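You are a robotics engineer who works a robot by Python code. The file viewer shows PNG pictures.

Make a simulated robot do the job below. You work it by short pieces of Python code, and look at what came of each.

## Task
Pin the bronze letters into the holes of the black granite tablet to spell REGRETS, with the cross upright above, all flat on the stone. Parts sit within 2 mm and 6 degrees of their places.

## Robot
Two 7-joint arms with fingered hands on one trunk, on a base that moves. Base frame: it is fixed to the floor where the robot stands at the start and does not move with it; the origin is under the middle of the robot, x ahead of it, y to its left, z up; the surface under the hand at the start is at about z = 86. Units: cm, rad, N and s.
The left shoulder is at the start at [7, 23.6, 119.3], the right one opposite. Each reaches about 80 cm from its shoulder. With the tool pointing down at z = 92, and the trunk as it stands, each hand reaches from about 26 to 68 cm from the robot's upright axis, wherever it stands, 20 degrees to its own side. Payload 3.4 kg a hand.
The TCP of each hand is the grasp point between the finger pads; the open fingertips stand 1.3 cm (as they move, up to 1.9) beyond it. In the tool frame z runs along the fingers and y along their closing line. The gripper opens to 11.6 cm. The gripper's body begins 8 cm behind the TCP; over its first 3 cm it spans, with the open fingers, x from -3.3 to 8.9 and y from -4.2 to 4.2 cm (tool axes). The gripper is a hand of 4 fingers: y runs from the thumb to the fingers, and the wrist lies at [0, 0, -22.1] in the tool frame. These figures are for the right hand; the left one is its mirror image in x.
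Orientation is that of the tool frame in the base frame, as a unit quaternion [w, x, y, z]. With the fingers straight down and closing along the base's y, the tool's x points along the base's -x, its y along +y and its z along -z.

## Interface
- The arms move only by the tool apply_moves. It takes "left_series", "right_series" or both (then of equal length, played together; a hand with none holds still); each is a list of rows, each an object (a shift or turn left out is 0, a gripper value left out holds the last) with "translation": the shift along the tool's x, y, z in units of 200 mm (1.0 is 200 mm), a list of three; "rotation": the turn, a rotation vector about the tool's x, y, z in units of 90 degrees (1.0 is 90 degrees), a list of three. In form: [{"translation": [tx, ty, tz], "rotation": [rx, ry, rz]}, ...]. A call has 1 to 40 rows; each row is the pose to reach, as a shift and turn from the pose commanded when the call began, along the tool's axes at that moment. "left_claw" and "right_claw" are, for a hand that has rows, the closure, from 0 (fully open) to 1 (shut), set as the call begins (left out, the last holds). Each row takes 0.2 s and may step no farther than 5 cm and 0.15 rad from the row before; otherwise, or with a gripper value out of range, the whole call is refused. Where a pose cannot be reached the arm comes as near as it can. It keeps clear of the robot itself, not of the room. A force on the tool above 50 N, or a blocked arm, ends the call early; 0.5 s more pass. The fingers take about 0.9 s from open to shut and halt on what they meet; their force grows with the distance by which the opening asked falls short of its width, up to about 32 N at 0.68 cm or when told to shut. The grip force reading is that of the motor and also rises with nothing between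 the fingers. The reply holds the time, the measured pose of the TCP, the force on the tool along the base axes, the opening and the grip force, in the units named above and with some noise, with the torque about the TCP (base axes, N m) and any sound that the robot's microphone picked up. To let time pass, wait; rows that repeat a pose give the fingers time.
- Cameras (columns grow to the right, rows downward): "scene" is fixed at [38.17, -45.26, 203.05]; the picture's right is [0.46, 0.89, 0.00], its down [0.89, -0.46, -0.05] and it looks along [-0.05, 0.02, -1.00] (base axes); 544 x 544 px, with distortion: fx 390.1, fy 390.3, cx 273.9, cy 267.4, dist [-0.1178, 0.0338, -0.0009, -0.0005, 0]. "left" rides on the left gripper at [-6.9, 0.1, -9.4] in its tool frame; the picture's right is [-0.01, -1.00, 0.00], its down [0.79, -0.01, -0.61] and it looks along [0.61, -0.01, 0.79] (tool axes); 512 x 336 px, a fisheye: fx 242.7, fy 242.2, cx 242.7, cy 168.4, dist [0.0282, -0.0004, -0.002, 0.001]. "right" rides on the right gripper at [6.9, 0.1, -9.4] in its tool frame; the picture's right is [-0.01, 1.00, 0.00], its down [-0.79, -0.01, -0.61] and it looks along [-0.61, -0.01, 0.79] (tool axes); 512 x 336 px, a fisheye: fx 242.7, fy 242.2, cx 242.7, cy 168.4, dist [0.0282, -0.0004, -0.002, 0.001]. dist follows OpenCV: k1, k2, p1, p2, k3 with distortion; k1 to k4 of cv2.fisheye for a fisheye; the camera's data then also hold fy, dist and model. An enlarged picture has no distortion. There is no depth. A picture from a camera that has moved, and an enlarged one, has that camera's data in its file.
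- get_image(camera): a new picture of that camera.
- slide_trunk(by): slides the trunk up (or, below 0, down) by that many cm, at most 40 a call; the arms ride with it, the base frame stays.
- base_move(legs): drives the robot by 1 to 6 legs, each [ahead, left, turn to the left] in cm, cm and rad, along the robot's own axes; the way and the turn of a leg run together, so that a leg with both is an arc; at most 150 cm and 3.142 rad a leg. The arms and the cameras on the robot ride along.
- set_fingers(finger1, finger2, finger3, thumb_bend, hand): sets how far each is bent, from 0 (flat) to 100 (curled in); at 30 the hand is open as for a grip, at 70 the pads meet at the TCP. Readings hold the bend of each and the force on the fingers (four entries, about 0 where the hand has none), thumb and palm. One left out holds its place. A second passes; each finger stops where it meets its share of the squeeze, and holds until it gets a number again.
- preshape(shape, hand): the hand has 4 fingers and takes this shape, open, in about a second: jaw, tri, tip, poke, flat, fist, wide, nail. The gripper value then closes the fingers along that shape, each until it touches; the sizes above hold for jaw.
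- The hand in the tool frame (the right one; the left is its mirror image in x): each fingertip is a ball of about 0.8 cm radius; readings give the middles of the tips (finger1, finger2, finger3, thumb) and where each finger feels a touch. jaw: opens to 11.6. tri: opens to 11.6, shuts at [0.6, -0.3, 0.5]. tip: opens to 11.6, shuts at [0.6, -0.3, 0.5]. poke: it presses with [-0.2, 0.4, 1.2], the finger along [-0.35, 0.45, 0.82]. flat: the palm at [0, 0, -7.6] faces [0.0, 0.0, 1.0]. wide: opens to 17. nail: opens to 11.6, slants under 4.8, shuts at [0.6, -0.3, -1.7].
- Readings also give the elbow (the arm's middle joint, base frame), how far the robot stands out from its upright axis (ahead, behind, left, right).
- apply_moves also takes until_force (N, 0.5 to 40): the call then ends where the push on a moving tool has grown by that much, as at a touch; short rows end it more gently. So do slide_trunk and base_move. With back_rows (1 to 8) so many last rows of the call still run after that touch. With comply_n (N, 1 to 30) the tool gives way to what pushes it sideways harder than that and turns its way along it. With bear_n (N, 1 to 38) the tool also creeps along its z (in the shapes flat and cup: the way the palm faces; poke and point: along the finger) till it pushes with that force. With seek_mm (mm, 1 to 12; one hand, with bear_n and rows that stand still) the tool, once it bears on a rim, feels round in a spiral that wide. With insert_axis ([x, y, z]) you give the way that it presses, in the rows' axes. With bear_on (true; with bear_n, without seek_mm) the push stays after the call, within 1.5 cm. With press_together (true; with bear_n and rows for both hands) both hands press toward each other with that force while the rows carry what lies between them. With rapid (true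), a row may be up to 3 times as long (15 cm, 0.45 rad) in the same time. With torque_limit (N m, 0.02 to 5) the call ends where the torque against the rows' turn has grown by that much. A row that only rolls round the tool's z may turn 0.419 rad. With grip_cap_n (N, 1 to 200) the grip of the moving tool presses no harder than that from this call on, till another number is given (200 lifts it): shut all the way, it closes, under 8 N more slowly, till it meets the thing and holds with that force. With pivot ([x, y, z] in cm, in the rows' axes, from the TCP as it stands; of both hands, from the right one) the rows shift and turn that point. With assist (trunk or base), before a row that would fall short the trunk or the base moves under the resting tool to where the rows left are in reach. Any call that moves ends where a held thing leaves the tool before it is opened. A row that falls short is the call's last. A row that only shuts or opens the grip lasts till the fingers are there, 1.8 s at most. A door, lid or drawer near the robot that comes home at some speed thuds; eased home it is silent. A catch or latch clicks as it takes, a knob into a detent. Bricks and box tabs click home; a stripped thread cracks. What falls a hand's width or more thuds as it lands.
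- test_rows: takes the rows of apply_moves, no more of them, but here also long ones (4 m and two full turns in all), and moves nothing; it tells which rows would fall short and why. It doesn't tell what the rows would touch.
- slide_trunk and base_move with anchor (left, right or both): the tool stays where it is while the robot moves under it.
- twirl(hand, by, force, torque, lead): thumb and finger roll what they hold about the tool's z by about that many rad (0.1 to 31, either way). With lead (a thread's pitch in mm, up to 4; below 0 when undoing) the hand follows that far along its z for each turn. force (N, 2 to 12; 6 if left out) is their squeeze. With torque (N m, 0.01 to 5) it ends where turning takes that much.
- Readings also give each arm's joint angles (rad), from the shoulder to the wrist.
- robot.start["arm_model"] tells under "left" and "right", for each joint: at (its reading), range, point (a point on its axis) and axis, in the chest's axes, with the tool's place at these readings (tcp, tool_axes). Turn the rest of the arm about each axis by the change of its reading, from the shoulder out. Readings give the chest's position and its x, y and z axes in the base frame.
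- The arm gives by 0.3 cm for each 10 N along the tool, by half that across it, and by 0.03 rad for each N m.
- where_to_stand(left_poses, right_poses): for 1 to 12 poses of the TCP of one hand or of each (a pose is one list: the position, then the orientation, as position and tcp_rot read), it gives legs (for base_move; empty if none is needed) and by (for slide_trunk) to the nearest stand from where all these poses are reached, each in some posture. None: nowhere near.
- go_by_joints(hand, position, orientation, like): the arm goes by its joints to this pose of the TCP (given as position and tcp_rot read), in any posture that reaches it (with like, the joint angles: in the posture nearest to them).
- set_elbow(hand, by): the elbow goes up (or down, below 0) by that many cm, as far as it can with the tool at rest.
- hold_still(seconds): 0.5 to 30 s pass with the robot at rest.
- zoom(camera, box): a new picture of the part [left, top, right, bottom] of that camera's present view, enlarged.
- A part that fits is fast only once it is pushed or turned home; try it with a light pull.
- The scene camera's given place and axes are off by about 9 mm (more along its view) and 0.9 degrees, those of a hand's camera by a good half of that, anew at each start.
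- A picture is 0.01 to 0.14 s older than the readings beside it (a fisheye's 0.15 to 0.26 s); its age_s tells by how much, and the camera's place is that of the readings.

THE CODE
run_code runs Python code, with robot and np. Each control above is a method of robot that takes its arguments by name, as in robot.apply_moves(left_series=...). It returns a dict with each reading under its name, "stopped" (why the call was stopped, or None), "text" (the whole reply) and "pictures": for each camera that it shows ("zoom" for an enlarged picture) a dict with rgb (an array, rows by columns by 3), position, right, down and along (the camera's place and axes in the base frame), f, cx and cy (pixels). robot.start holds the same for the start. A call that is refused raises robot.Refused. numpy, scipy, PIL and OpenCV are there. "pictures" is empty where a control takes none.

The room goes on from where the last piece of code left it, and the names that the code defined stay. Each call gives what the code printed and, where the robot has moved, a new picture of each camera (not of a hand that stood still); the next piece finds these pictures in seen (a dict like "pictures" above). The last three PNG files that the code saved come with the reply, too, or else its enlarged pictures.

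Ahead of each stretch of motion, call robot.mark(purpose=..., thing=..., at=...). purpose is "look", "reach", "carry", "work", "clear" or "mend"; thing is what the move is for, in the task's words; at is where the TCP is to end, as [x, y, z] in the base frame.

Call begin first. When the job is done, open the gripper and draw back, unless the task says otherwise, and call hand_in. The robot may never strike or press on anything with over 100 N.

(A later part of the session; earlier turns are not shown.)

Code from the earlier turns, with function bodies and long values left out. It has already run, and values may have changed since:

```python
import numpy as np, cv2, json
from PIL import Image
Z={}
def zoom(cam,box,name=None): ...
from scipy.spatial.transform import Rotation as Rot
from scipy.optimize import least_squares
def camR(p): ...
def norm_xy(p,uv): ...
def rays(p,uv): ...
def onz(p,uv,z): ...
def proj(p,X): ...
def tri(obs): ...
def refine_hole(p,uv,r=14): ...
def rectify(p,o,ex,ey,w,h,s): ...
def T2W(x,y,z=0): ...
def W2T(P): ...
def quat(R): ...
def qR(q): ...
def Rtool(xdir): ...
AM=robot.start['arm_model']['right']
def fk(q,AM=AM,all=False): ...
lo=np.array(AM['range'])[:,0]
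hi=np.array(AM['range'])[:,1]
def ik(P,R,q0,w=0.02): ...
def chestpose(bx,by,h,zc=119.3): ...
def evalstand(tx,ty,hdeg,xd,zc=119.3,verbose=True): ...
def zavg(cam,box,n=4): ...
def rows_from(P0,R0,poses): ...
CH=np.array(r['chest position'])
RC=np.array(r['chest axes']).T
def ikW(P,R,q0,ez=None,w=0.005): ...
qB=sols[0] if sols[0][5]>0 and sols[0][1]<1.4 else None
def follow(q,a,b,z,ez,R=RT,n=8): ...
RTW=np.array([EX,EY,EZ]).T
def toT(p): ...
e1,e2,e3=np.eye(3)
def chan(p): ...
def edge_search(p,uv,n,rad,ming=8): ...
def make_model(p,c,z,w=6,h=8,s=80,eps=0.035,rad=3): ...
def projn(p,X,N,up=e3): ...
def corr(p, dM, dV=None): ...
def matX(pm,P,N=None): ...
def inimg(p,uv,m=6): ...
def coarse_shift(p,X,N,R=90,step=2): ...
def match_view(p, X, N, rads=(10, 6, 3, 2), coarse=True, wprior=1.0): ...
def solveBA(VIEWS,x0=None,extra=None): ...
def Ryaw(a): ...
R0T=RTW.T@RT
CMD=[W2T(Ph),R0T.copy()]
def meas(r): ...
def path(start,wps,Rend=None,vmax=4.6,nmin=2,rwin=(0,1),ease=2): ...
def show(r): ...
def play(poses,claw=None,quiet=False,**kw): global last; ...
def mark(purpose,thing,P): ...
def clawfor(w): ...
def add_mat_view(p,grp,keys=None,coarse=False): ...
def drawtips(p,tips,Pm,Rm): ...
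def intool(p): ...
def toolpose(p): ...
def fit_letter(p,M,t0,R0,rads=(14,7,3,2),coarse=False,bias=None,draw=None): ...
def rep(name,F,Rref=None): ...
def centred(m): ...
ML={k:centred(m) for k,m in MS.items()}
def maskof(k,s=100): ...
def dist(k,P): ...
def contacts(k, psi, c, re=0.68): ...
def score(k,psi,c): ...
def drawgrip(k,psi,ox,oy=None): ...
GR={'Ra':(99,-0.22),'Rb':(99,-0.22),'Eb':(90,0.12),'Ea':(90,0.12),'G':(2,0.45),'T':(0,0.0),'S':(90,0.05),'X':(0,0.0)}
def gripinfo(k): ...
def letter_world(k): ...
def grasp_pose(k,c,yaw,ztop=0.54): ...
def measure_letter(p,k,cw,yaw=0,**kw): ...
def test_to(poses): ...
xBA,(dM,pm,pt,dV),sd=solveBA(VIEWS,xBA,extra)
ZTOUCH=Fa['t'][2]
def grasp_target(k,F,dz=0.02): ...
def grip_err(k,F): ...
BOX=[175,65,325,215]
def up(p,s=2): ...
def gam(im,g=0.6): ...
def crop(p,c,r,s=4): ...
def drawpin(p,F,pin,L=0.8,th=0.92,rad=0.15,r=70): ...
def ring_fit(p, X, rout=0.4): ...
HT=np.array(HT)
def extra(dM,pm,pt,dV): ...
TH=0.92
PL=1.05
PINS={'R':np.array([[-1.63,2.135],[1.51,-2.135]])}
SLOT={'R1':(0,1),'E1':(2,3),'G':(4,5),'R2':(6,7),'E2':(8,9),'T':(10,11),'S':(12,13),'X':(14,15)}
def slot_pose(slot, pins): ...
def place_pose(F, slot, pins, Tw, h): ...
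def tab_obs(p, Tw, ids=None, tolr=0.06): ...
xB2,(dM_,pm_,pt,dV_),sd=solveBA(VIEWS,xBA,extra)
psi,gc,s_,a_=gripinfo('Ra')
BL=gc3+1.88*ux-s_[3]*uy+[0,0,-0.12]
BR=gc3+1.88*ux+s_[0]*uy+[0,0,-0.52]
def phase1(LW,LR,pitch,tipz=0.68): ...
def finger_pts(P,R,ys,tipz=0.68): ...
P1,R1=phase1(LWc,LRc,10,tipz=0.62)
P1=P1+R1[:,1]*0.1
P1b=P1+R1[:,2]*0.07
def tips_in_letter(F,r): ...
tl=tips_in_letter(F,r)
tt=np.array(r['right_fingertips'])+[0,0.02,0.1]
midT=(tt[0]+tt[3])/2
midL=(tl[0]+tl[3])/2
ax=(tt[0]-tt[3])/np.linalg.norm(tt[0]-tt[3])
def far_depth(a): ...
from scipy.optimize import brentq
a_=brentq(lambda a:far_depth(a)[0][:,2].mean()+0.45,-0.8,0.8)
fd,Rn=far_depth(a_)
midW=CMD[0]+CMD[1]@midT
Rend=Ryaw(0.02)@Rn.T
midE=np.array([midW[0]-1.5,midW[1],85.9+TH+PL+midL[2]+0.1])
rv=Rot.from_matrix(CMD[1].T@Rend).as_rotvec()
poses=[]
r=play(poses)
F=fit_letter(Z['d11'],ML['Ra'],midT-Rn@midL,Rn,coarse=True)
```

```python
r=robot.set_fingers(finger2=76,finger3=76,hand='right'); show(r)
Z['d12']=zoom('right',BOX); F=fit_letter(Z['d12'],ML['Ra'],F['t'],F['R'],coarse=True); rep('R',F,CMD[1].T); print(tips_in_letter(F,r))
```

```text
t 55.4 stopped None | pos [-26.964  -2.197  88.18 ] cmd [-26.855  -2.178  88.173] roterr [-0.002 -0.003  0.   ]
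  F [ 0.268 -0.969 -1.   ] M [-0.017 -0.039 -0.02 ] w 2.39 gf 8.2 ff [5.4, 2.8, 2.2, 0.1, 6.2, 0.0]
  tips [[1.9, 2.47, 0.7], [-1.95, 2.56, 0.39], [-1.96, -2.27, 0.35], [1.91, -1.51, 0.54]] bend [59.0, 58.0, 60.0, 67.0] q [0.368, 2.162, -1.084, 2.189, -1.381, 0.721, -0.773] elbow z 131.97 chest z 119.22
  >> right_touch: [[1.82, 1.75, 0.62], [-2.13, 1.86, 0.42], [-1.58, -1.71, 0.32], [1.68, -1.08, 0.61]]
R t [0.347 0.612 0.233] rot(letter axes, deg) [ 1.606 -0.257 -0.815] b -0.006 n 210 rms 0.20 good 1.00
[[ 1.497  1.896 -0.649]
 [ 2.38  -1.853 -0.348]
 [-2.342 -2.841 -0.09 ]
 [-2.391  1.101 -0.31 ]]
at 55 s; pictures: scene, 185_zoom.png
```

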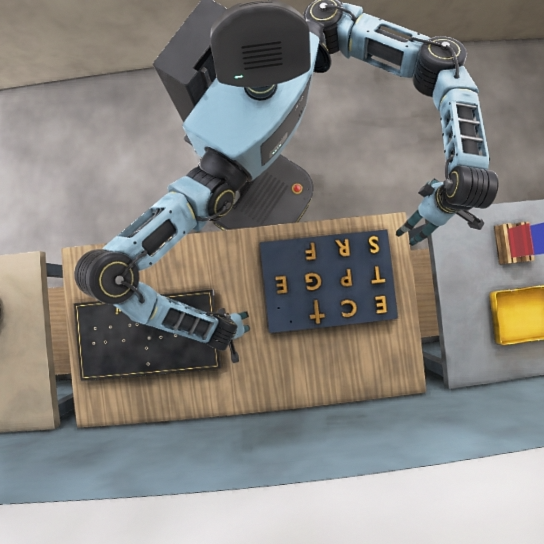

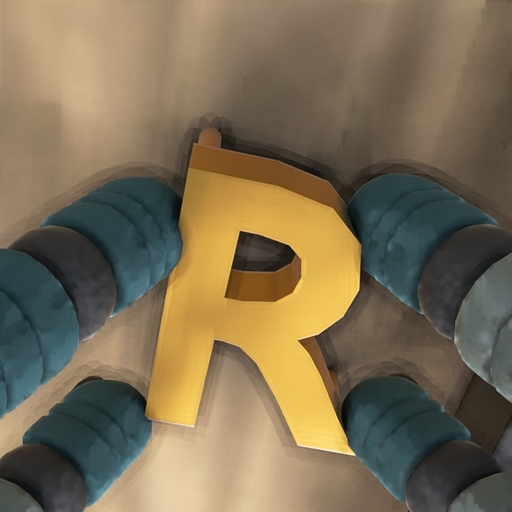

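```python
c0,Rc=CMD[0].copy(),CMD[1].copy()
mark('carry','bronze letter R',c0+[0,0,3.2])
r=play([(c0+[0,0,d],Rc) for d in (0.25,0.8,1.6,2.4,2.95,3.2,3.2)])
Z['d13']=zoom('right',BOX); F2=fit_letter(Z['d13'],ML['Ra'],F['t'],F['R'],coarse=True); rep('R',F2,CMD[1].T); print(tips_in_letter(F2,r))
if np.linalg.norm(F2['t']-F['t'])<0.25 and F2['good']>0.9:
    F=F2; Tw=(pt[:3]+[0.08,0.02,0.05],Ryaw(pt[3]))
    hov,Rh=place_pose(F,'R1',PINS['R'],Tw,1.9); print(hov)
    poses=path(CMD,[(CMD[0]+hov)/2+[0,0,0.3],hov],Rh,vmax=1.8,ease=2); poses+=poses[-1:]*2
    test_to(poses)
    mark('carry','bronze letter R',hov)
    r=play(poses)
```

```text
t 57.0 stopped None | pos [-27.062  -2.192  91.21 ] cmd [-26.855  -2.178  91.373] roterr [-0.002 -0.003  0.   ]
  F [-0.674 -0.475 -0.2  ] M [-0.026  0.011 -0.03 ] w 2.4 gf 7.6 ff [4.8, 2.8, 2.4, 0.0, 5.4, 0.0]
  tips [[1.9, 2.47, 0.7], [-1.95, 2.56, 0.39], [-1.87, -2.21, 0.36], [1.91, -1.51, 0.54]] bend [59.0, 58.0, 60.0, 67.0] q [0.424, 2.239, -1.059, 2.217, -1.292, 0.784, -0.833] elbow z 133.29 chest z 119.22
  >> right_touch: [[1.8, 1.83, 0.76], [-2.05, 2.0, 0.39], [-1.61, -1.79, 0.31], [1.74, -0.91, 0.61]]
  >> right joints allow a turn about the tool's z of: [4.363, -2.094]
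R t [0.327 0.657 0.272] rot(letter axes, deg) [ 1.46   0.217 -1.179] b -0.007 n 170 rms 0.21 good 0.96
[[ 1.443  1.918 -0.592]
 [ 2.347 -1.826 -0.293]
 [-2.33  -2.745 -0.088]
 [-2.442  1.097 -0.286]]
[-16.381  -3.355  90.962]
every row is in reach
t 59.0 stopped None | pos [-16.474  -3.232  90.87 ] cmd [-16.381  -3.355  90.962] roterr [ 0.001 -0.004  0.002]
  F [ 0.253 -0.653 -0.9  ] M [-0.005  0.041 -0.02 ] w 2.4 gf 7.4 ff [4.7, 2.6, 2.5, 0.0, 5.2, 0.1]
  tips [[1.9, 2.47, 0.7], [-1.95, 2.56, 0.39], [-1.87, -2.21, 0.36], [1.91, -1.51, 0.54]] bend [58.0, 58.0, 60.0, 67.0] q [0.581, 2.391, -1.407, 2.142, -1.141, 0.744, -1.292] elbow z 134.47 chest z 119.22
  >> right_touch: [[1.82, 1.78, 0.72], [-2.1, 1.96, 0.42], [-1.56, -1.71, 0.25], [1.7, -0.85, 0.63]]
  >> right joints allow a turn about the tool's z of: [5.236, -1.745]
at 59 s; pictures: scene, right, 188_zoom.png
```

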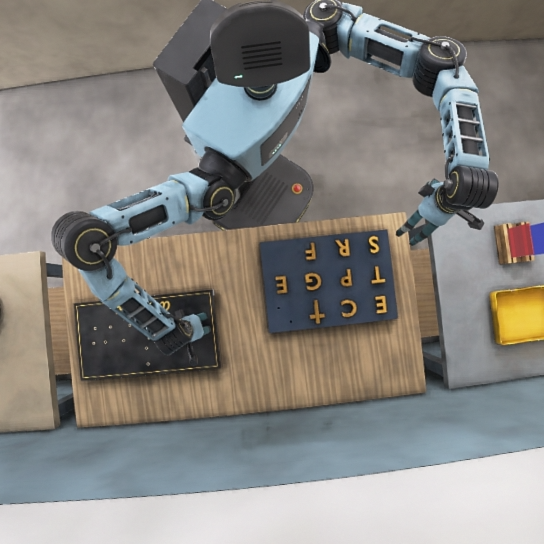

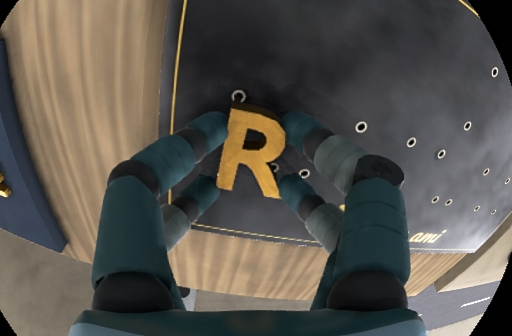

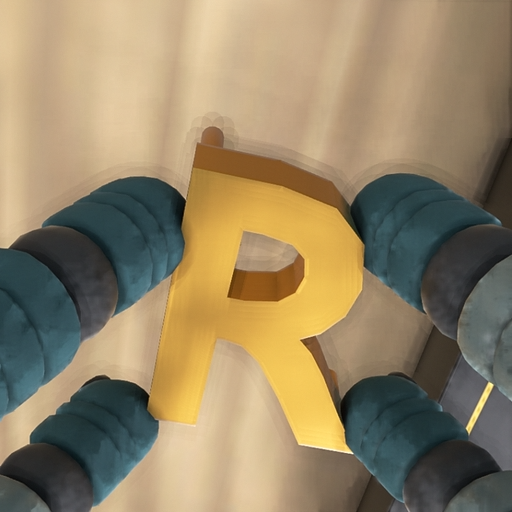

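```python
RAW=robot.get_image(camera='right')['pictures']['right']
def zoom_at(X,half=32):
    uv=proj(intool(RAW),X)[0]
    l=int(np.clip(uv[0]-half,0,512-2*half)); t=int(np.clip(uv[1]-half,0,336-2*half))
    return zoom('right',[l,t,l+2*half,t+2*half])
TABS=[]
def measure_tablet(Tw=None,skip=(),verbose=True):
    global RAW
    RAW=robot.get_image(camera='right')['pictures']['right']; Pt,Rt=toolpose(RAW); q0=intool(RAW)
    T=(Rt.T@(pt[:3]-Pt),Rt.T@Ryaw(pt[3])) if Tw is None else Tw
    obs=[]; HS=HT*(1+pt[4])
    for i in range(16):
        if i in skip: continue
        X=T[0]+T[1]@HS[i]; d=X-q0['position']
        if d@q0['along']/np.linalg.norm(d)<0.5 or not inimg(q0,proj(q0,X),8)[0]: continue
        p=zoom_at(X,26); o=tab_obs(p,T,[i],tolr=0.03)
        if o and o[0][4]>0.7: obs.append((i,intool(p),o[0][1],o[0][2],o[0][3]))
    up0=Rt.T@e3
    def f(a):
        R=Rot.from_rotvec(a[3:6]).as_matrix()@T[1]; t=T[0]+a[:3]; out=[]
        for i,q,uv,_,_ in obs:
            d=rays(q,uv)[0]; X=t+R@HS[i]-q['position']; out.append(np.cross(d,X)/0.012)
        return np.r_[np.concatenate(out),np.cross(R[:,2],up0)/0.003]
    s=least_squares(f,np.zeros(6),loss='soft_l1',x_scale=[.1,.1,.1,.003,.003,.003])
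    Tn=(T[0]+s.x[:3],Rot.from_rotvec(s.x[3:]).as_matrix()@T[1])
    res=np.linalg.norm(s.fun[:-3].reshape(-1,3),axis=1)*0.012
    if verbose: print('tablet: holes',[o[0] for o in obs],'res',res,'| world',Pt+Rt@Tn[0],np.degrees(Rot.from_matrix(Rt@Tn[1]).as_rotvec()))
    TABS.append((Pt,Rt,obs,Tn))
    return Tn
def pin_err(F,T,slot,pins):
    out=[]
    for pin,i in zip(pins,SLOT[slot]):
        tip=T[1].T@(F['t']+F['R']@np.r_[pin,-TH-PL]-T[0])-HT[i]*(1+pt[4]); out.append(tip)
    print('   pin tips rel. holes (x,y,height)',np.round(out,3).tolist(),'letter tilt/yaw deg',np.degrees(Rot.from_matrix(T[1].T@F['R']).as_rotvec()))
    return np.array(out)
T=measure_tablet(skip=(0,1))
Z['p1']=zoom('right',BOX); F=fit_letter(Z['p1'],ML['Ra'],F['t'],F['R'],coarse=True); rep('R',F,CMD[1].T); print(tips_in_letter(F,r))
pin_err(F,T,'R1',PINS['R'])
def overlay(p,F,T,slot,pins):
    q=intool(p); im=gam(p['rgb'],0.7); im=cv2.resize(im,None,fx=2,fy=2,interpolation=cv2.INTER_CUBIC); a=np.linspace(0,2*np.pi,25)
    for pin,i in zip(pins,SLOT[slot]):
        C=np.c_[pin[0]+.175*np.cos(a),pin[1]+.175*np.sin(a),np.full(25,-TH-PL+0.17)]
        cv2.polylines(im,[np.round(proj(q,C@F['R'].T+F['t'])*2+.5).astype(np.int32)],True,(0,255,0),1)
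        C=HT[i]*(1+pt[4])+np.c_[.317*np.cos(a),.317*np.sin(a),np.zeros(25)]
        cv2.polylines(im,[np.round(proj(q,C@T[1].T+T[0])*2+.5).astype(np.int32)],True,(255,0,0),1)
    return im
Image.fromarray(overlay(Z['p1'],F,T,'R1',PINS['R'])).save('a.png')
```

```text
tablet: holes [2, 3, 4, 6, 7, 8, 9, 10, 12, 14] res [0.002 0.005 0.002 0.002 0.005 0.005 0.007 0.004 0.003 0.007] | world [-0.878 -1.461 87.799] [-0.109 -0.163  0.157]
R t [0.342 0.657 0.247] rot(letter axes, deg) [ 0.248  0.273 -0.286] b -0.005 n 208 rms 0.19 good 0.98
[[ 1.437  1.908 -0.618]
 [ 2.361 -1.829 -0.298]
 [-2.312 -2.773 -0.112]
 [-2.445  1.067 -0.327]]
   pin tips rel. holes (x,y,height) [[-0.059, 0.213, 0.892], [-0.079, 0.201, 0.844]] letter tilt/yaw deg [ 0.404  0.326 -0.219]
at 59 s; pictures: a.png
```

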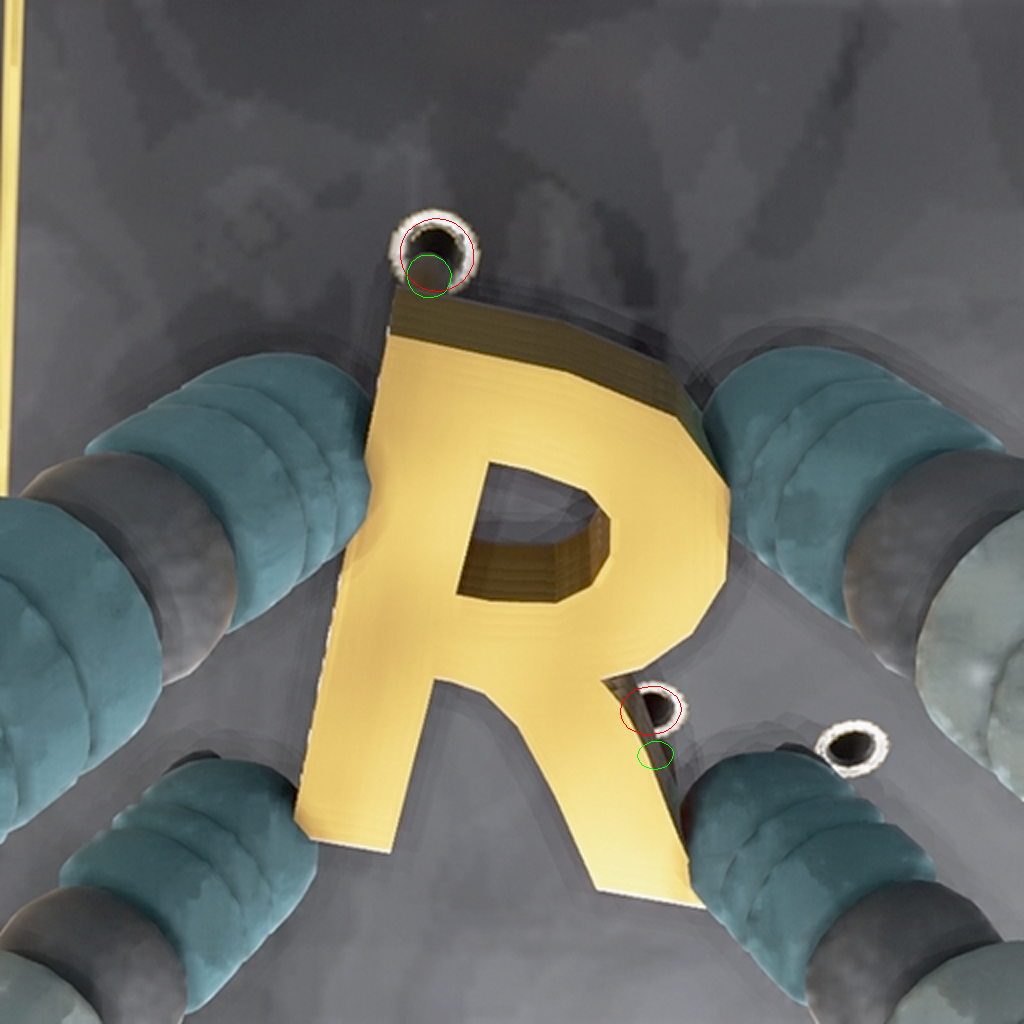

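```python
def to_cmd(T): return (CMD[0]+CMD[1]@T[0],CMD[1]@T[1])
Tw=to_cmd(T)
pa1,Ra1=place_pose(F,'R1',PINS['R'],Tw,PL+0.15)
mark('carry','bronze letter R',pa1)
r=play([(np.r_[pa1[:2],(pa1[2]+CMD[0][2])/2],Ra1),(pa1,Ra1),(pa1,Ra1),(pa1,Ra1)])
T=measure_tablet(skip=(0,1))
Z['p2']=zoom('right',BOX); F=fit_letter(Z['p2'],ML['Ra'],F['t'],F['R'],coarse=True)
pe=pin_err(F,T,'R1',PINS['R'])
Image.fromarray(overlay(Z['p2'],F,T,'R1',PINS['R'])[150:900,200:900]).save('a.png')
```

```text
t 59.9 stopped None | pos [-16.405  -3.409  90.28 ] cmd [-16.322  -3.55   90.245] roterr [-0.003  0.002 -0.   ]
  F [ 0.159 -0.689 -0.4  ] M [0.009 0.004 0.04 ] w 2.4 gf 7.7 ff [4.8, 2.7, 2.6, 0.1, 5.3, 0.0]
  tips [[1.9, 2.47, 0.7], [-1.95, 2.56, 0.39], [-1.87, -2.21, 0.36], [1.91, -1.51, 0.54]] bend [58.0, 58.0, 60.0, 67.0] q [0.576, 2.372, -1.419, 2.135, -1.147, 0.733, -1.29] elbow z 134.16 chest z 119.22
  >> right_touch: [[1.78, 1.79, 0.69], [-2.1, 2.04, 0.49], [-1.57, -1.67, 0.31], [1.65, -0.85, 0.61]]
  >> right joints allow a turn about the tool's z of: [5.236, -1.745]
tablet: holes [3, 4, 6, 7, 8, 9, 10, 12, 14] res [0.006 0.002 0.003 0.004 0.005 0.006 0.001 0.001 0.005] | world [-0.991 -1.581 87.746] [-0.087 -0.11  -0.113]
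   pin tips rel. holes (x,y,height) [[0.158, -0.012, 0.156], [0.153, -0.013, 0.167]] letter tilt/yaw deg [-0.294  0.204 -0.025]
at 60 s; pictures: scene, right, a.png
```

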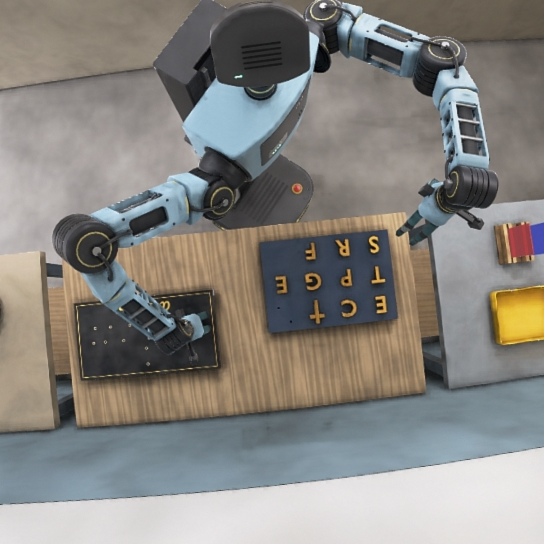

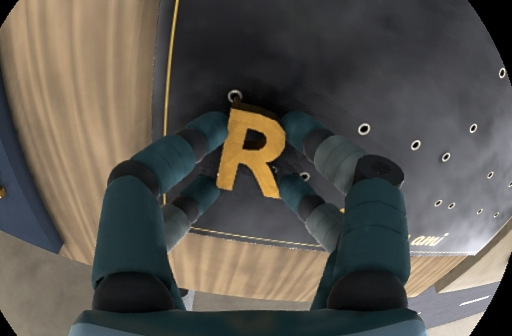

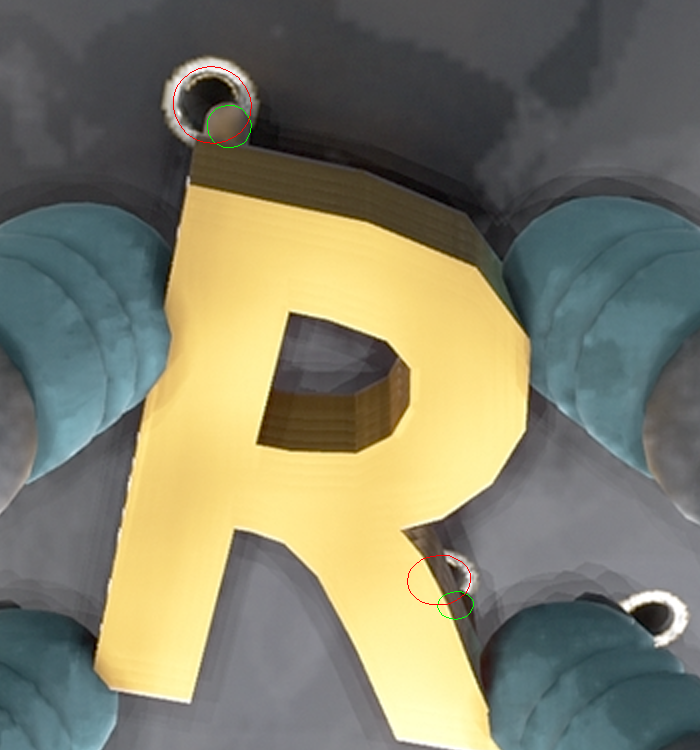

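```python
c0,Rc=CMD[0].copy(),CMD[1].copy(); dxy=-pe[:,:2].mean(0); hnow=pe[:,2].mean()+PL
c1=c0+np.r_[dxy,0]
zs=[0.05,0.15,0.27,0.39,0.5,0.56,0.56,0.56]
mark('work','bronze letter R',c1-[0,0,zs[-1]])
r=play([(c1-[0,0,z],Rc) for z in zs],until_force=4)
T=measure_tablet(skip=(0,1))
Z['p3']=zoom('right',BOX); F=fit_letter(Z['p3'],ML['Ra'],F['t'],F['R'],coarse=True)
pe=pin_err(F,T,'R1',PINS['R'])
Image.fromarray(overlay(Z['p3'],F,T,'R1',PINS['R'])[150:900,200:900]).save('a.png')
```

```text
t 61.7 stopped None | pos [-16.569  -3.483  89.7  ] cmd [-16.477  -3.538  89.685] roterr [-0.003  0.002 -0.   ]
  F [-0.938  2.425  0.   ] M [ 0.02  -0.024  0.05 ] w 2.4 gf 7.8 ff [4.7, 2.9, 2.4, 0.0, 5.7, 0.0]
  tips [[1.9, 2.47, 0.7], [-1.95, 2.56, 0.39], [-1.87, -2.21, 0.36], [1.91, -1.51, 0.54]] bend [59.0, 58.0, 60.0, 67.0] q [0.567, 2.36, -1.426, 2.136, -1.159, 0.716, -1.278] elbow z 134.14 chest z 119.22
  >> right_touch: [[1.82, 1.83, 0.69], [-2.07, 1.97, 0.43], [-1.68, -1.64, 0.27], [1.71, -0.92, 0.56]]
  >> right joints allow a turn about the tool's z of: [5.411, -1.745]
tablet: holes [3, 4, 6, 7, 8, 9, 10, 12, 14] res [0.004 0.001 0.004 0.005 0.006 0.005 0.001 0.003 0.005] | world [-0.976 -1.465 87.792] [-0.083  0.017 -0.17 ]
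   pin tips rel. holes (x,y,height) [[0.03, -0.022, -0.339], [0.025, -0.022, -0.376]] letter tilt/yaw deg [ 0.233  0.37  -0.016]
at 62 s; pictures: scene, right, a.png
```

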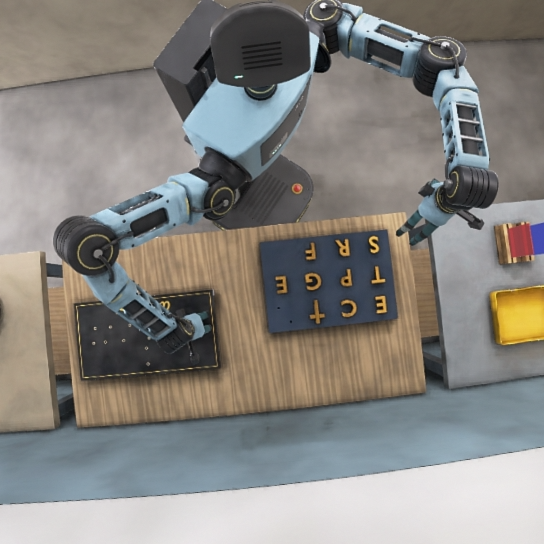

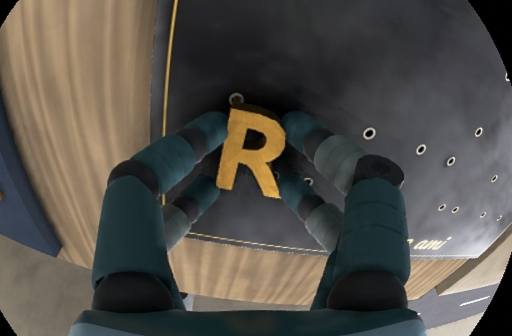

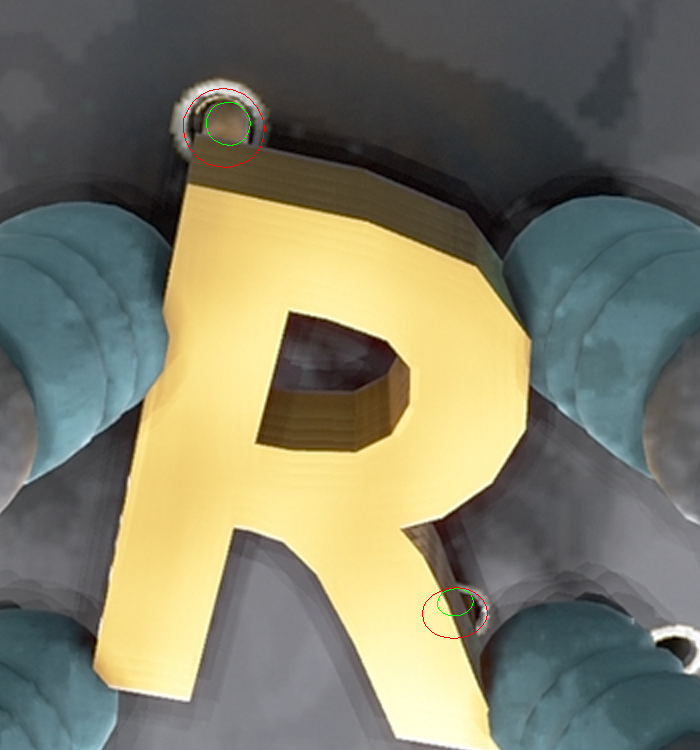

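```python
c0,Rc=CMD[0].copy(),CMD[1].copy(); c1=c0+[-0.02,0.05,0]
r=play([(c1-[0,0,z],Rc) for z in (0.08,0.16,0.22,0.22,0.22)])
T=measure_tablet(skip=(0,1))
Z['p4']=zoom('right',BOX); F=fit_letter(Z['p4'],ML['Ra'],F['t'],F['R'],coarse=True)
pe=pin_err(F,T,'R1',PINS['R'])
Image.fromarray(overlay(Z['p4'],F,T,'R1',PINS['R'])[150:900,200:900]).save('a.png')
```

```text
t 63.2 stopped None | pos [-16.666  -3.456  89.69 ] cmd [-16.497  -3.488  89.465] roterr [-0.    -0.001  0.002]
  F [-0.445  0.042  4.6  ] M [ 0.097 -0.113  0.02 ] w 2.4 gf 9.7 ff [9.2, 2.8, 2.5, 0.0, 5.2, 0.0]
  tips [[1.95, 2.41, 0.63], [-1.95, 2.56, 0.39], [-1.87, -2.21, 0.36], [1.91, -1.51, 0.54]] bend [58.0, 58.0, 60.0, 67.0] q [0.56, 2.353, -1.422, 2.135, -1.168, 0.709, -1.269] elbow z 134.1 chest z 119.27
  >> right_touch: [[1.94, 2.29, 1.13], [-2.04, 2.09, 0.44], [-1.64, -1.6, 0.34], [1.72, -0.99, 0.67]]
  >> right joints allow a turn about the tool's z of: [5.411, -1.745]
tablet: holes [3, 4, 6, 7, 8, 9, 10, 14] res [0.005 0.004 0.001 0.003 0.004 0.005 0.001 0.004] | world [-1.099 -1.676 87.823] [-0.064 -0.083 -0.112]
   pin tips rel. holes (x,y,height) [[0.009, -0.006, -0.468], [-0.019, -0.023, -0.505]] letter tilt/yaw deg [ 0.533 -0.039 -0.325]
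at 63 s; pictures: scene, a.png
```

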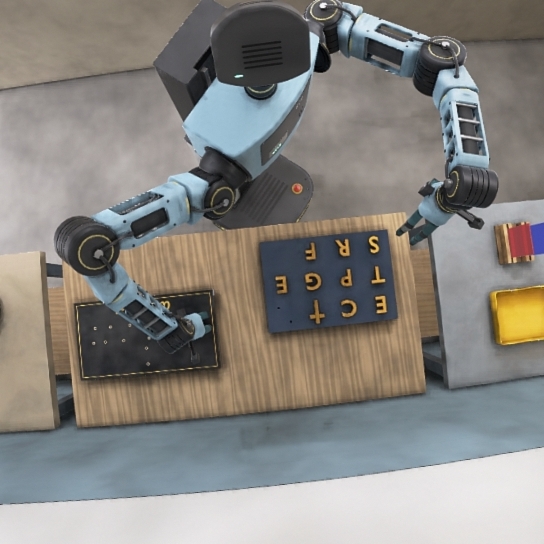

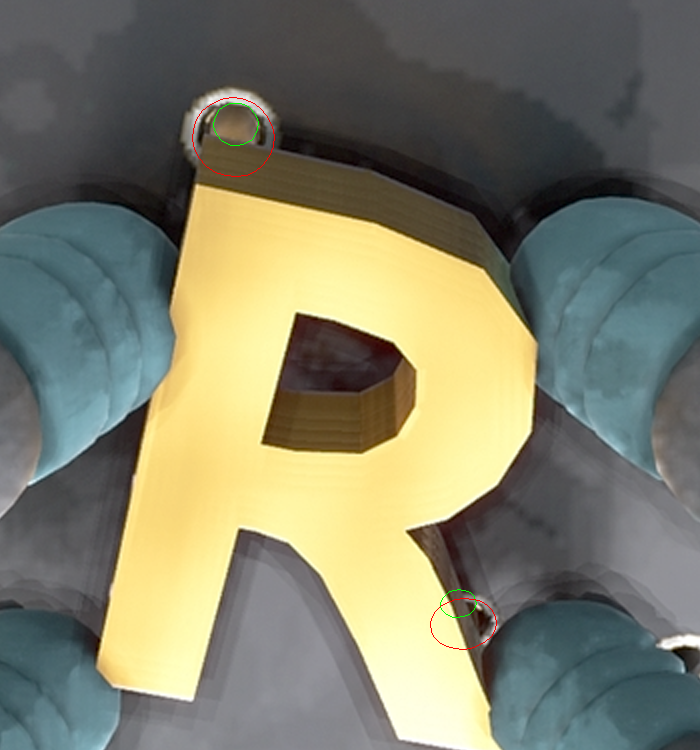

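```python
c0,Rc=CMD[0].copy(),CMD[1].copy()
mark('clear','bronze letter R',c0+[0,0,1.3])
r=play([(c0+[0,0,z],Rc) for z in (0.1,0.12,0.15,0.6,1.3,1.3,1.3)],claw=clawfor(5.2))
T=measure_tablet(skip=(0,1))
def placed(slot,k,pins,T,box=BOX,name=None):
    p=zoom('right',box); tl_,Rl=slot_pose(slot,pins)
    Fp=fit_letter(p,ML[k],T[0]+T[1]@tl_,T[1]@Rl,coarse=True,draw=True); pe=pin_err(Fp,T,slot,pins)
    print('   gap under letter at pins',pe[:,2]+PL,'fit',Fp['n'],round(Fp['rms'],2),round(Fp['good'],2)); return Fp,pe,p
Fp,pe,p=placed('R1','Ra',PINS['R'],T)
Image.fromarray(gam(p['rgb'],0.7)).save('a.png')
```

```text
t 64.9 stopped None | pos [-16.646  -3.48   90.7  ] cmd [-16.497  -3.488  90.765] roterr [-0.003  0.002 -0.002]
  F [ 0.352 -0.078  0.4  ] M [-0.019 -0.007  0.   ] w 5.26 gf 0.0 ff [0.0, 0.0, 0.0, 0.0, 0.0, 0.0]
  tips [[1.9, 3.36, 0.48], [-1.96, 3.41, 0.46], [-1.92, -3.42, 0.44], [1.88, -3.45, 0.49]] bend [52.0, 52.0, 52.0, 52.0] q [0.576, 2.382, -1.405, 2.142, -1.14, 0.744, -1.286] elbow z 134.52 chest z 119.11
  >> right joints allow a turn about the tool's z of: [5.236, -1.745]
tablet: holes [3, 4, 6, 7, 8, 9, 10, 12, 14] res [0.004 0.001 0.001 0.006 0.006 0.006 0.001 0.004 0.003] | world [-0.955 -1.518 87.757] [-0.112  0.003 -0.087]
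   pin tips rel. holes (x,y,height) [[-0.043, -0.018, -1.062], [-0.037, -0.012, -1.075]] letter tilt/yaw deg [0.142 0.037 0.115]
   gap under letter at pins [-0.012 -0.025] fit 217 0.19 1.0
at 65 s; pictures: scene, right, a.png
```

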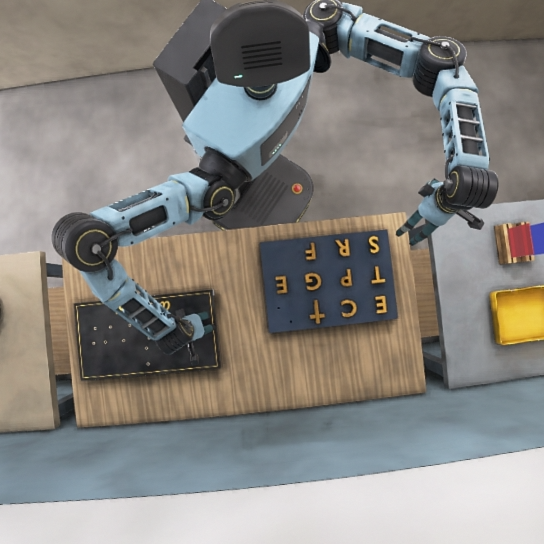

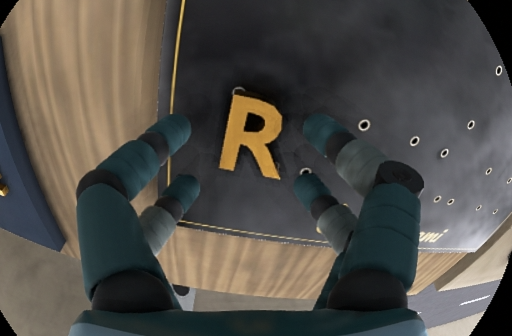

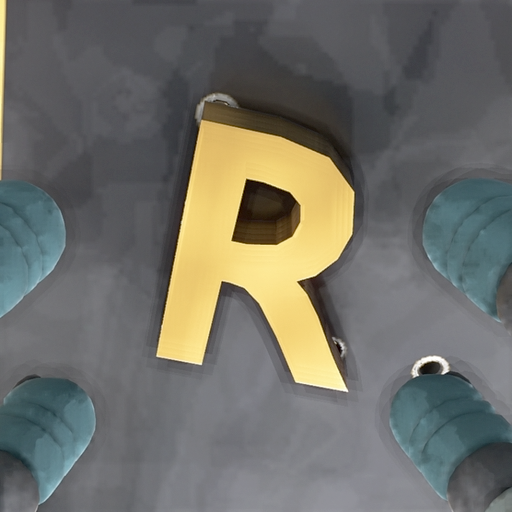

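```python
TH=0.90; PL=1.07
def jac(q):
    R=np.eye(3);t=np.zeros(3);pts=[];axs=[]
    for i in range(7):
        p=np.array(AM['point'][i]);a=np.array(AM['axis'][i]);a=a/np.linalg.norm(a)
        pts.append(R@p+t);axs.append(R@a)
        Ri=Rot.from_rotvec(a*(q[i]-AM['at'][i])).as_matrix(); t=t+R@(p-Ri@p);R=R@Ri
    P=R@np.array(AM['tcp'])+t; Rt=R@np.array(AM['tool_axes']).T
    pts=np.array(pts);axs=np.array(axs)
    return P,Rt,np.vstack([np.cross(axs,P-pts).T,axs.T]),pts
def simulate(q,poses,start):
    q=np.array(q,float); out=[]; prev=start
    for P,R in poses:
        rv=Rot.from_matrix(prev[1].T@R).as_rotvec()
        for s in (0.5,1):
            Pc=RC.T@(T2W(*(prev[0]+(P-prev[0])*s))-CH); Rc_=RC.T@RTW@prev[1]@Rot.from_rotvec(rv*s).as_matrix()
            for _ in range(3):
                p,r_,J,pts=jac(q); e=np.r_[Pc-p,Rot.from_matrix(Rc_@r_.T).as_rotvec()]
                q=q+np.linalg.pinv(J)@e
        prev=(P,R); out.append(np.r_[q,jac(q)[3][3][2]+CH[2]])
    return np.array(out)
Rq=Ryaw(np.radians(99))@R0T
st=(np.array([-42.3,-3.86,92.4]),Rq)
print(simulate([0.3,1.555,-0.445,2.138,-1.665,1.454,-0.271],path(st,[[-24.9,-3.5,92.4]],Rq),st)[-1],'seen [0.51 2.307 -1.129 2.25 -1.255 0.84 -0.873] 134.3')
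st=(np.array([-45.18,-3.6,91.7]),R0T)
print(simulate([0.34,1.33,-0.42,2.07,-1.8,1.63,1.46],path(st,[[-42.5,-3.87,90.9]],Rq),st)[-1],'seen [0.286 1.513 -0.466 2.126 -1.714 1.447 -0.265] 117.1')
st=(np.array([-27.0,-2.2,91.3]),Rq)
print(simulate([0.424,2.239,-1.059,2.217,-1.292,0.784,-0.833],path(st,[[-16.4,-3.3,90.9]],Rq),st)[-1],'seen [0.581 2.391 -1.407 2.142 -1.141 0.744 -1.292] 134.5')
```

```text
[  0.491   2.289  -1.109   2.249  -1.286   0.846  -0.83  134.157] seen [0.51 2.307 -1.129 2.25 -1.255 0.84 -0.873] 134.3
[  0.29    1.497  -0.465   2.113  -1.723   1.459  -0.271 116.98 ] seen [0.286 1.513 -0.466 2.126 -1.714 1.447 -0.265] 117.1
[  0.536   2.381  -1.375   2.152  -1.179   0.73   -1.176 135.026] seen [0.581 2.391 -1.407 2.142 -1.141 0.744 -1.292] 134.5
at 65 s; pictures: none, as the robot has not moved
```

```python
JOBS=[('Eb','E1'),('Rb','R2'),('Ea','E2'),('S','S'),('G','G'),('T','T'),('X','X')]
def slot_xy(slot): return matX(pt,HT[list(SLOT[slot])].mean(0)[None])[0]
def route(a,b,z=92.3):
    a=np.r_[a[:2],z]; b=np.r_[b[:2],z]; sh=np.array([-27.6,-33.2])
    t=np.clip((sh-a[:2])@(b-a)[:2]/((b-a)[:2]@(b-a)[:2]),0,1); m=a+(b-a)*t
    if np.linalg.norm(m[:2]-sh)<28.5 and min(a[0],b[0])<-45: return [np.array([-36,-3.5,z]),b] if a[0]<b[0] else [np.array([-36,-3.5,z]),b]
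    return [b]
for k,slot in JOBS:
    Pg,Rg=grasp_pose(k,letter_world(k),0); Pg[2]=92.3; b=slot_xy(slot)
    print(k,Pg[:2],b[:2])
    for ez in (106,110,114,118):
        q0_=qB.copy(); q0_[6]-=np.radians(GR[k][0])
        q,e,el=ikW(T2W(*Pg),RTW@Rg,q0_,ez)
        S_=simulate(q,path((Pg,Rg),route(Pg,b),Rg,vmax=4.5,ease=0),(Pg,Rg))
        marg=np.minimum(S_[:,:7]-lo,hi-S_[:,:7]).min(0)
        print('  ez',ez,round(e,2),'start',q,'end',S_[-1],'min margin',marg.min().round(2),'j',marg.argmin()+1,'max dq',np.abs(np.diff(S_[:,:7],axis=0)).max().round(2))
```

```text
Eb [-42.185 -12.241] [-11.009  -2.914]
  ez 106 0.0 start [-0.15   1.061  0.094  2.416 -1.973  1.894  0.024] end [ -0.935   0.554   1.319   2.053  -2.009   1.901  -1.232 105.826] min margin 0.05 j 4 max dq 0.23
  ez 110 0.0 start [-0.185  1.226  0.083  2.416 -1.882  1.751  0.079] end [ -0.983   0.564   1.323   2.053  -1.976   1.865  -1.215 106.783] min margin 0.05 j 4 max dq 0.21
  ez 114 0.0 start [-0.237  1.382  0.092  2.416 -1.804  1.611  0.118] end [ -1.027   0.573   1.327   2.053  -1.948   1.834  -1.201 107.648] min margin 0.05 j 4 max dq 0.2
  ez 118 0.0 start [-0.538  1.533  0.352  2.416 -1.732  1.473  0.146] end [ -1.01    0.57    1.325   2.053  -1.959   1.846  -1.206 107.309] min margin 0.05 j 4 max dq 0.2
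Rb [-61.335 -21.604] [-0.329 -2.893]
  ez 106 0.0 start [ 0.915  0.6   -1.023  2.004 -2.014  1.897  0.333] end [  0.921   2.468  -1.717   1.769  -1.107   0.96   -1.736 130.888] min margin 0.1 j 2 max dq 0.22
  ez 110 0.0 start [ 1.109  0.674 -1.232  2.004 -1.882  1.751  0.393] end [  1.096   2.489  -1.724   1.769  -1.254   1.077  -1.679 128.108] min margin 0.08 j 2 max dq 0.18
  ez 114 0.0 start [ 1.313  0.711 -1.451  2.004 -1.768  1.608  0.43 ] end [  1.299   2.514  -1.725   1.769  -1.408   1.223  -1.64  124.42 ] min margin 0.05 j 2 max dq 0.17
  ez 118 0.0 start [ 1.52   0.712 -1.672  2.005 -1.662  1.466  0.45 ] end [  1.515   2.541  -1.719   1.769  -1.562   1.385  -1.625 120.089] min margin 0.02 j 2 max dq 0.17
Ea [-70.483  -3.398] [ 4.627 -2.882]
  ez 106 0.0 start [ 0.962  0.165 -0.429  1.082 -2.667  1.939 -0.381] end [ -0.83    0.562   1.576   1.591  -2.225   1.954  -1.813 104.776] min margin -0.19 j 6 max dq 0.2
  ez 110 0.0 start [ 1.138  0.38  -0.909  1.082 -2.166  1.774 -0.188] end [  0.927   2.437  -1.787   1.591  -1.003   0.975  -1.772 130.283] min margin 0.1 j 2 max dq 0.3
  ez 114 0.0 start [ 1.327  0.468 -1.291  1.082 -1.841  1.615 -0.114] end [  1.213   2.484  -1.765   1.591  -1.274   1.162  -1.674 125.811] min margin 0.07 j 2 max dq 0.2
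  ez 118 0.0 start [ 1.525  0.485 -1.659  1.082 -1.556  1.456 -0.093] end [  1.535   2.53   -1.721   1.591  -1.546   1.398  -1.634 119.647] min margin 0.02 j 2 max dq 0.2
S [-70.463 -21.114] [14.574 -2.866]
  ez 106 0.0 start [ 0.991  0.291 -0.991  1.577 -2.157  1.908  0.326] end [  1.119   2.313  -1.929   1.102  -0.932   1.14   -2.105 125.663] min margin 0.08 j 6 max dq 0.3
  ez 110 0.0 start [ 1.17   0.376 -1.221  1.577 -1.948  1.756  0.408] end [  1.259   2.347  -1.875   1.102  -1.114   1.219  -2.053 123.806] min margin 0.08 j 2 max dq 0.25
  ez 114 0.0 start [ 1.348  0.416 -1.444  1.577 -1.774  1.608  0.453] end [  1.417   2.378  -1.809   1.102  -1.309   1.317  -2.014 121.418] min margin 0.05 j 2 max dq 0.25
  ez 118 0.0 start [ 1.527  0.419 -1.664  1.577 -1.612  1.461  0.471] end [  1.584   2.403  -1.733   1.102  -1.51    1.429  -1.996 118.646] min margin 0.02 j 2 max dq 0.25
G [-51.079 -12.283] [-5.196 -2.885]
  ez 106 0.0 start [ 0.52   0.964 -0.562  2.183 -1.985  1.895  1.707] end [  0.724   2.46   -1.621   1.913  -1.037   0.835   0.07  133.822] min margin 0.11 j 2 max dq 0.47
  ez 110 0.0 start [ 0.728  1.095 -0.811  2.183 -1.873  1.75   1.763] end [  0.842   2.465  -1.639   1.913  -1.137   0.909   0.121 132.224] min margin 0.1 j 2 max dq 0.22
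  ez 114 0.0 start [ 1.046  1.184 -1.168  2.183 -1.777  1.609  1.8  ] end [  1.075   2.481  -1.671   1.913  -1.31    1.066   0.189 128.543] min margin 0.08 j 2 max dq 0.17
  ez 118 0.0 start [ 1.468  1.211 -1.626  2.183 -1.688  1.469  1.823] end [  1.444   2.517  -1.71    1.913  -1.546   1.335   0.23  121.534] min margin 0.05 j 2 max dq 0.16
T [-70.389 -10.274] [10.411 -2.872]
  ez 106 0.0 start [ 0.968  0.311 -0.764  1.343 -2.31   1.919  1.534] end [ -1.104   0.637   1.577   1.336  -2.008   1.752  -0.331 110.234] min margin 0.02 j 6 max dq 0.45
  ez 110 0.0 start [ 1.145  0.438 -1.073  1.343 -2.022  1.763  1.644] end [  1.119   2.401  -1.847   1.336  -1.064   1.115  -0.353 126.647] min margin 0.09 j 2 max dq 0.21
  ez 114 0.0 start [ 1.332  0.499 -1.365  1.343 -1.795  1.61   1.697] end [  1.325   2.44   -1.796   1.336  -1.287   1.248  -0.293 123.375] min margin 0.06 j 2 max dq 0.2
  ez 118 0.0 start [ 1.524  0.509 -1.654  1.343 -1.587  1.459  1.716] end [  1.551   2.475  -1.729   1.336  -1.516   1.408  -0.265 119.284] min margin 0.02 j 2 max dq 0.2
X [-51.501  -2.121] [-0.9   4.45]
  ez 106 0.0 start [ 0.57   0.919 -0.452  1.844 -2.055  1.901  1.399] end [ -0.94    0.791   1.39    1.486  -2.036   1.803  -0.001 108.793] min margin 0.14 j 6 max dq 0.65
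  ez 110 0.0 start [ 0.749  1.067 -0.722  1.844 -1.899  1.753  1.464] end [  0.811   2.232  -1.605   1.486  -0.985   1.011  -0.048 129.307] min margin 0.3 j 2 max dq 0.24
  ez 114 0.0 start [ 1.045  1.169 -1.098  1.844 -1.766  1.608  1.503] end [  1.06    2.24   -1.647   1.486  -1.187   1.135   0.026 126.371] min margin 0.31 j 2 max dq 0.16
  ez 118 0.0 start [ 1.461  1.205 -1.591  1.844 -1.642  1.465  1.523] end [  1.464   2.268  -1.705   1.485  -1.483   1.361   0.083 120.618] min margin 0.29 j 2 max dq 0.15
at 65 s; pictures: none, as the robot has not moved
```

```python
def route(a,b,z=92.3):
    a=np.r_[a[:2],z]; b=np.r_[b[:2],z]
    lo_,hi_=(a,b) if a[0]<b[0] else (b,a)
    if lo_[1]<-8: return [np.array([max(-33,lo_[0]+8),-1.0,z]),b]
    return [b]
def simjobs(q,cur,jobs):
    for k,slot in jobs:
        Pg,Rg=grasp_pose(k,letter_world(k),0); Pg[2]=92.3; b=np.r_[slot_xy(slot)[:2],92.3]
        S1=simulate(q,path(cur,route(cur[0],Pg),Rg,vmax=4.5,ease=0),cur); q=S1[-1,:7]
        S2=simulate(q,path((Pg,Rg),route(Pg,b),Rg,vmax=4.5,ease=0),(Pg,Rg)); q=S2[-1,:7]; cur=(b,Rg)
        for nm,S_ in (('go',S1),('carry',S2)):
            marg=np.minimum(S_[:,:7]-lo,hi-S_[:,:7]).min(0)
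            print(k,nm,S_[-1],'margin',marg.min().round(2),'j',marg.argmin()+1,'max dq',np.abs(np.diff(S_[:,:7],axis=0)).max().round(2))
simjobs(r['right_joint angles'],(CMD[0].copy(),CMD[1].copy()),JOBS)
```

```text
Eb go [ -0.114   1.701  -0.116   2.416  -1.658   1.322   0.165 122.282] margin 0.1 j 4 max dq 0.32
Eb carry [  0.635   2.445  -1.494   2.053  -1.091   0.792  -1.254 134.908] margin 0.12 j 2 max dq 0.19
Rb go [  0.738   0.485  -0.827   2.004  -2.181   2.048   0.238 102.08 ] margin -0.04 j 6 max dq 0.6
Rb carry [  0.812   2.456  -1.711   1.769  -1.006   0.892  -1.784 132.398] margin -0.02 j 6 max dq 0.43
Ea go [ -1.295   2.785   0.842   1.083  -1.009   1.178  -0.178 124.77 ] margin -0.22 j 2 max dq 0.67
Ea carry [ -1.042   0.565   1.53    1.591  -2.021   1.816  -1.724 108.365] margin -0.07 j 2 max dq 0.61
S go [  0.915   0.237  -0.888   1.577  -2.268   1.975   0.273 104.304] margin -0.01 j 6 max dq 0.47
S carry [  1.044   2.294  -1.956   1.102  -0.832   1.102  -2.14  126.53 ] margin -0.01 j 6 max dq 0.65
G go [ -0.549   2.984   0.027   2.183  -0.363   0.433   1.116 140.966] margin -0.42 j 2 max dq 0.23
G carry [  0.387   2.454  -1.568   1.913  -0.673   0.654  -0.16  137.258] margin -0.33 j 2 max dq 0.17
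T go [ -0.978   3.172   0.271   1.344  -0.277   0.855   1.242 132.384] margin -0.61 j 2 max dq 0.19
T carry [  0.734   2.313  -1.912   1.336  -0.597   0.923  -0.558 130.971] margin -0.53 j 2 max dq 0.19
X go [ -0.676   2.774  -0.028   1.844  -0.462   0.633   1.003 137.508] margin -0.21 j 2 max dq 0.17
X carry [  0.392   2.232  -1.53    1.486  -0.583   0.847  -0.253 132.869] margin -0.14 j 2 max dq 0.15
at 65 s; pictures: none, as the robot has not moved
```

```python
YC=0.0
def open_for(k): return 2*(gripinfo(k)[2].max()+0.12+0.5)-1.6
def hover_pose(k,dz=0.55):
    Pg,Rg=grasp_pose(k,letter_world(k),pm[3],ztop=ZTOUCH); psi=gripinfo(k)[0]
    return Pg+Rg@np.array([0.02,0.09,0])+[0.08,0,dz+0.1],Rg
def see_letter(k,guess=None,box=BOX):
    p=zoom('right',box)
    if guess is None:
        Pt,Rt=toolpose(p); guess=dict(t=Rt.T@(letter_world(k)-Pt),R=Rt.T@Ryaw(pm[3]))
    F=fit_letter(p,ML[k],guess['t'],guess['R'],coarse=True,draw=True); F['p']=p
    print('   fit n %d rms %.2f good %.2f'%(F['n'],F['rms'],F['good']),end=''); F['e'],F['rv']=grip_err(k,F)
    return F
k='Eb'
hp,Rg=hover_pose(k); print(hp,open_for(k))
c0=CMD[0]
poses=path(CMD,[c0+[-1,0,2.0],[-33,-2,93],hp+[0.5,1,3.2],hp+[0,0,1.5],hp],Rg,vmax=4.2,ease=3,rwin=(0.1,0.8)); poses+=poses[-1:]*2
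print(np.array([p_[0] for p_ in poses])); test_to(poses)
mark('reach','bronze letter E',hp)
r=play(poses,claw=clawfor(open_for(k)))
F=see_letter(k)
```

```text
[-42.015 -12.221  89.876] 3.8300000000001027
[[-16.946  -3.488  91.664]
 [-18.708  -3.356  92.452]
 [-21.692  -3.082  92.761]
 [-25.69   -2.702  92.889]
 [-29.699  -2.795  92.948]
 [-33.547  -3.894  92.998]
 [-36.833  -6.171  93.034]
 [-39.556  -9.123  92.973]
 [-41.508 -11.362  92.528]
 [-42.008 -12.207  90.88 ]
 [-42.015 -12.221  89.876]
 [-42.015 -12.221  89.876]
 [-42.015 -12.221  89.876]]
every row is in reach
t 67.5 stopped None | pos [-42.199 -12.315  89.75 ] cmd [-42.015 -12.221  89.876] roterr [-0.002  0.002  0.   ]
  F [ 0.56   0.216 -0.7  ] M [ 0.02  -0.024 -0.01 ] w 3.82 gf 0.1 ff [0.1, 0.0, 0.0, 0.0, 0.0, 0.1]
  tips [[1.9, 2.68, 0.49], [-1.94, 2.78, 0.49], [-1.86, -2.83, 0.53], [1.87, -2.64, 0.51]] bend [57.0, 56.0, 56.0, 57.0] q [-0.295, 1.747, -0.038, 2.403, -1.705, 1.22, 0.188] elbow z 122.98 chest z 119.13
  >> right joints allow a turn about the tool's z of: [2.793, -3.142]
   fit n 215 rms 0.22 good 1.00   grip error (tool frame) [0.039 0.024 0.638] rot [-0.045 -0.079 -0.011]
at 68 s; pictures: scene, right, 267_zoom.png
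```

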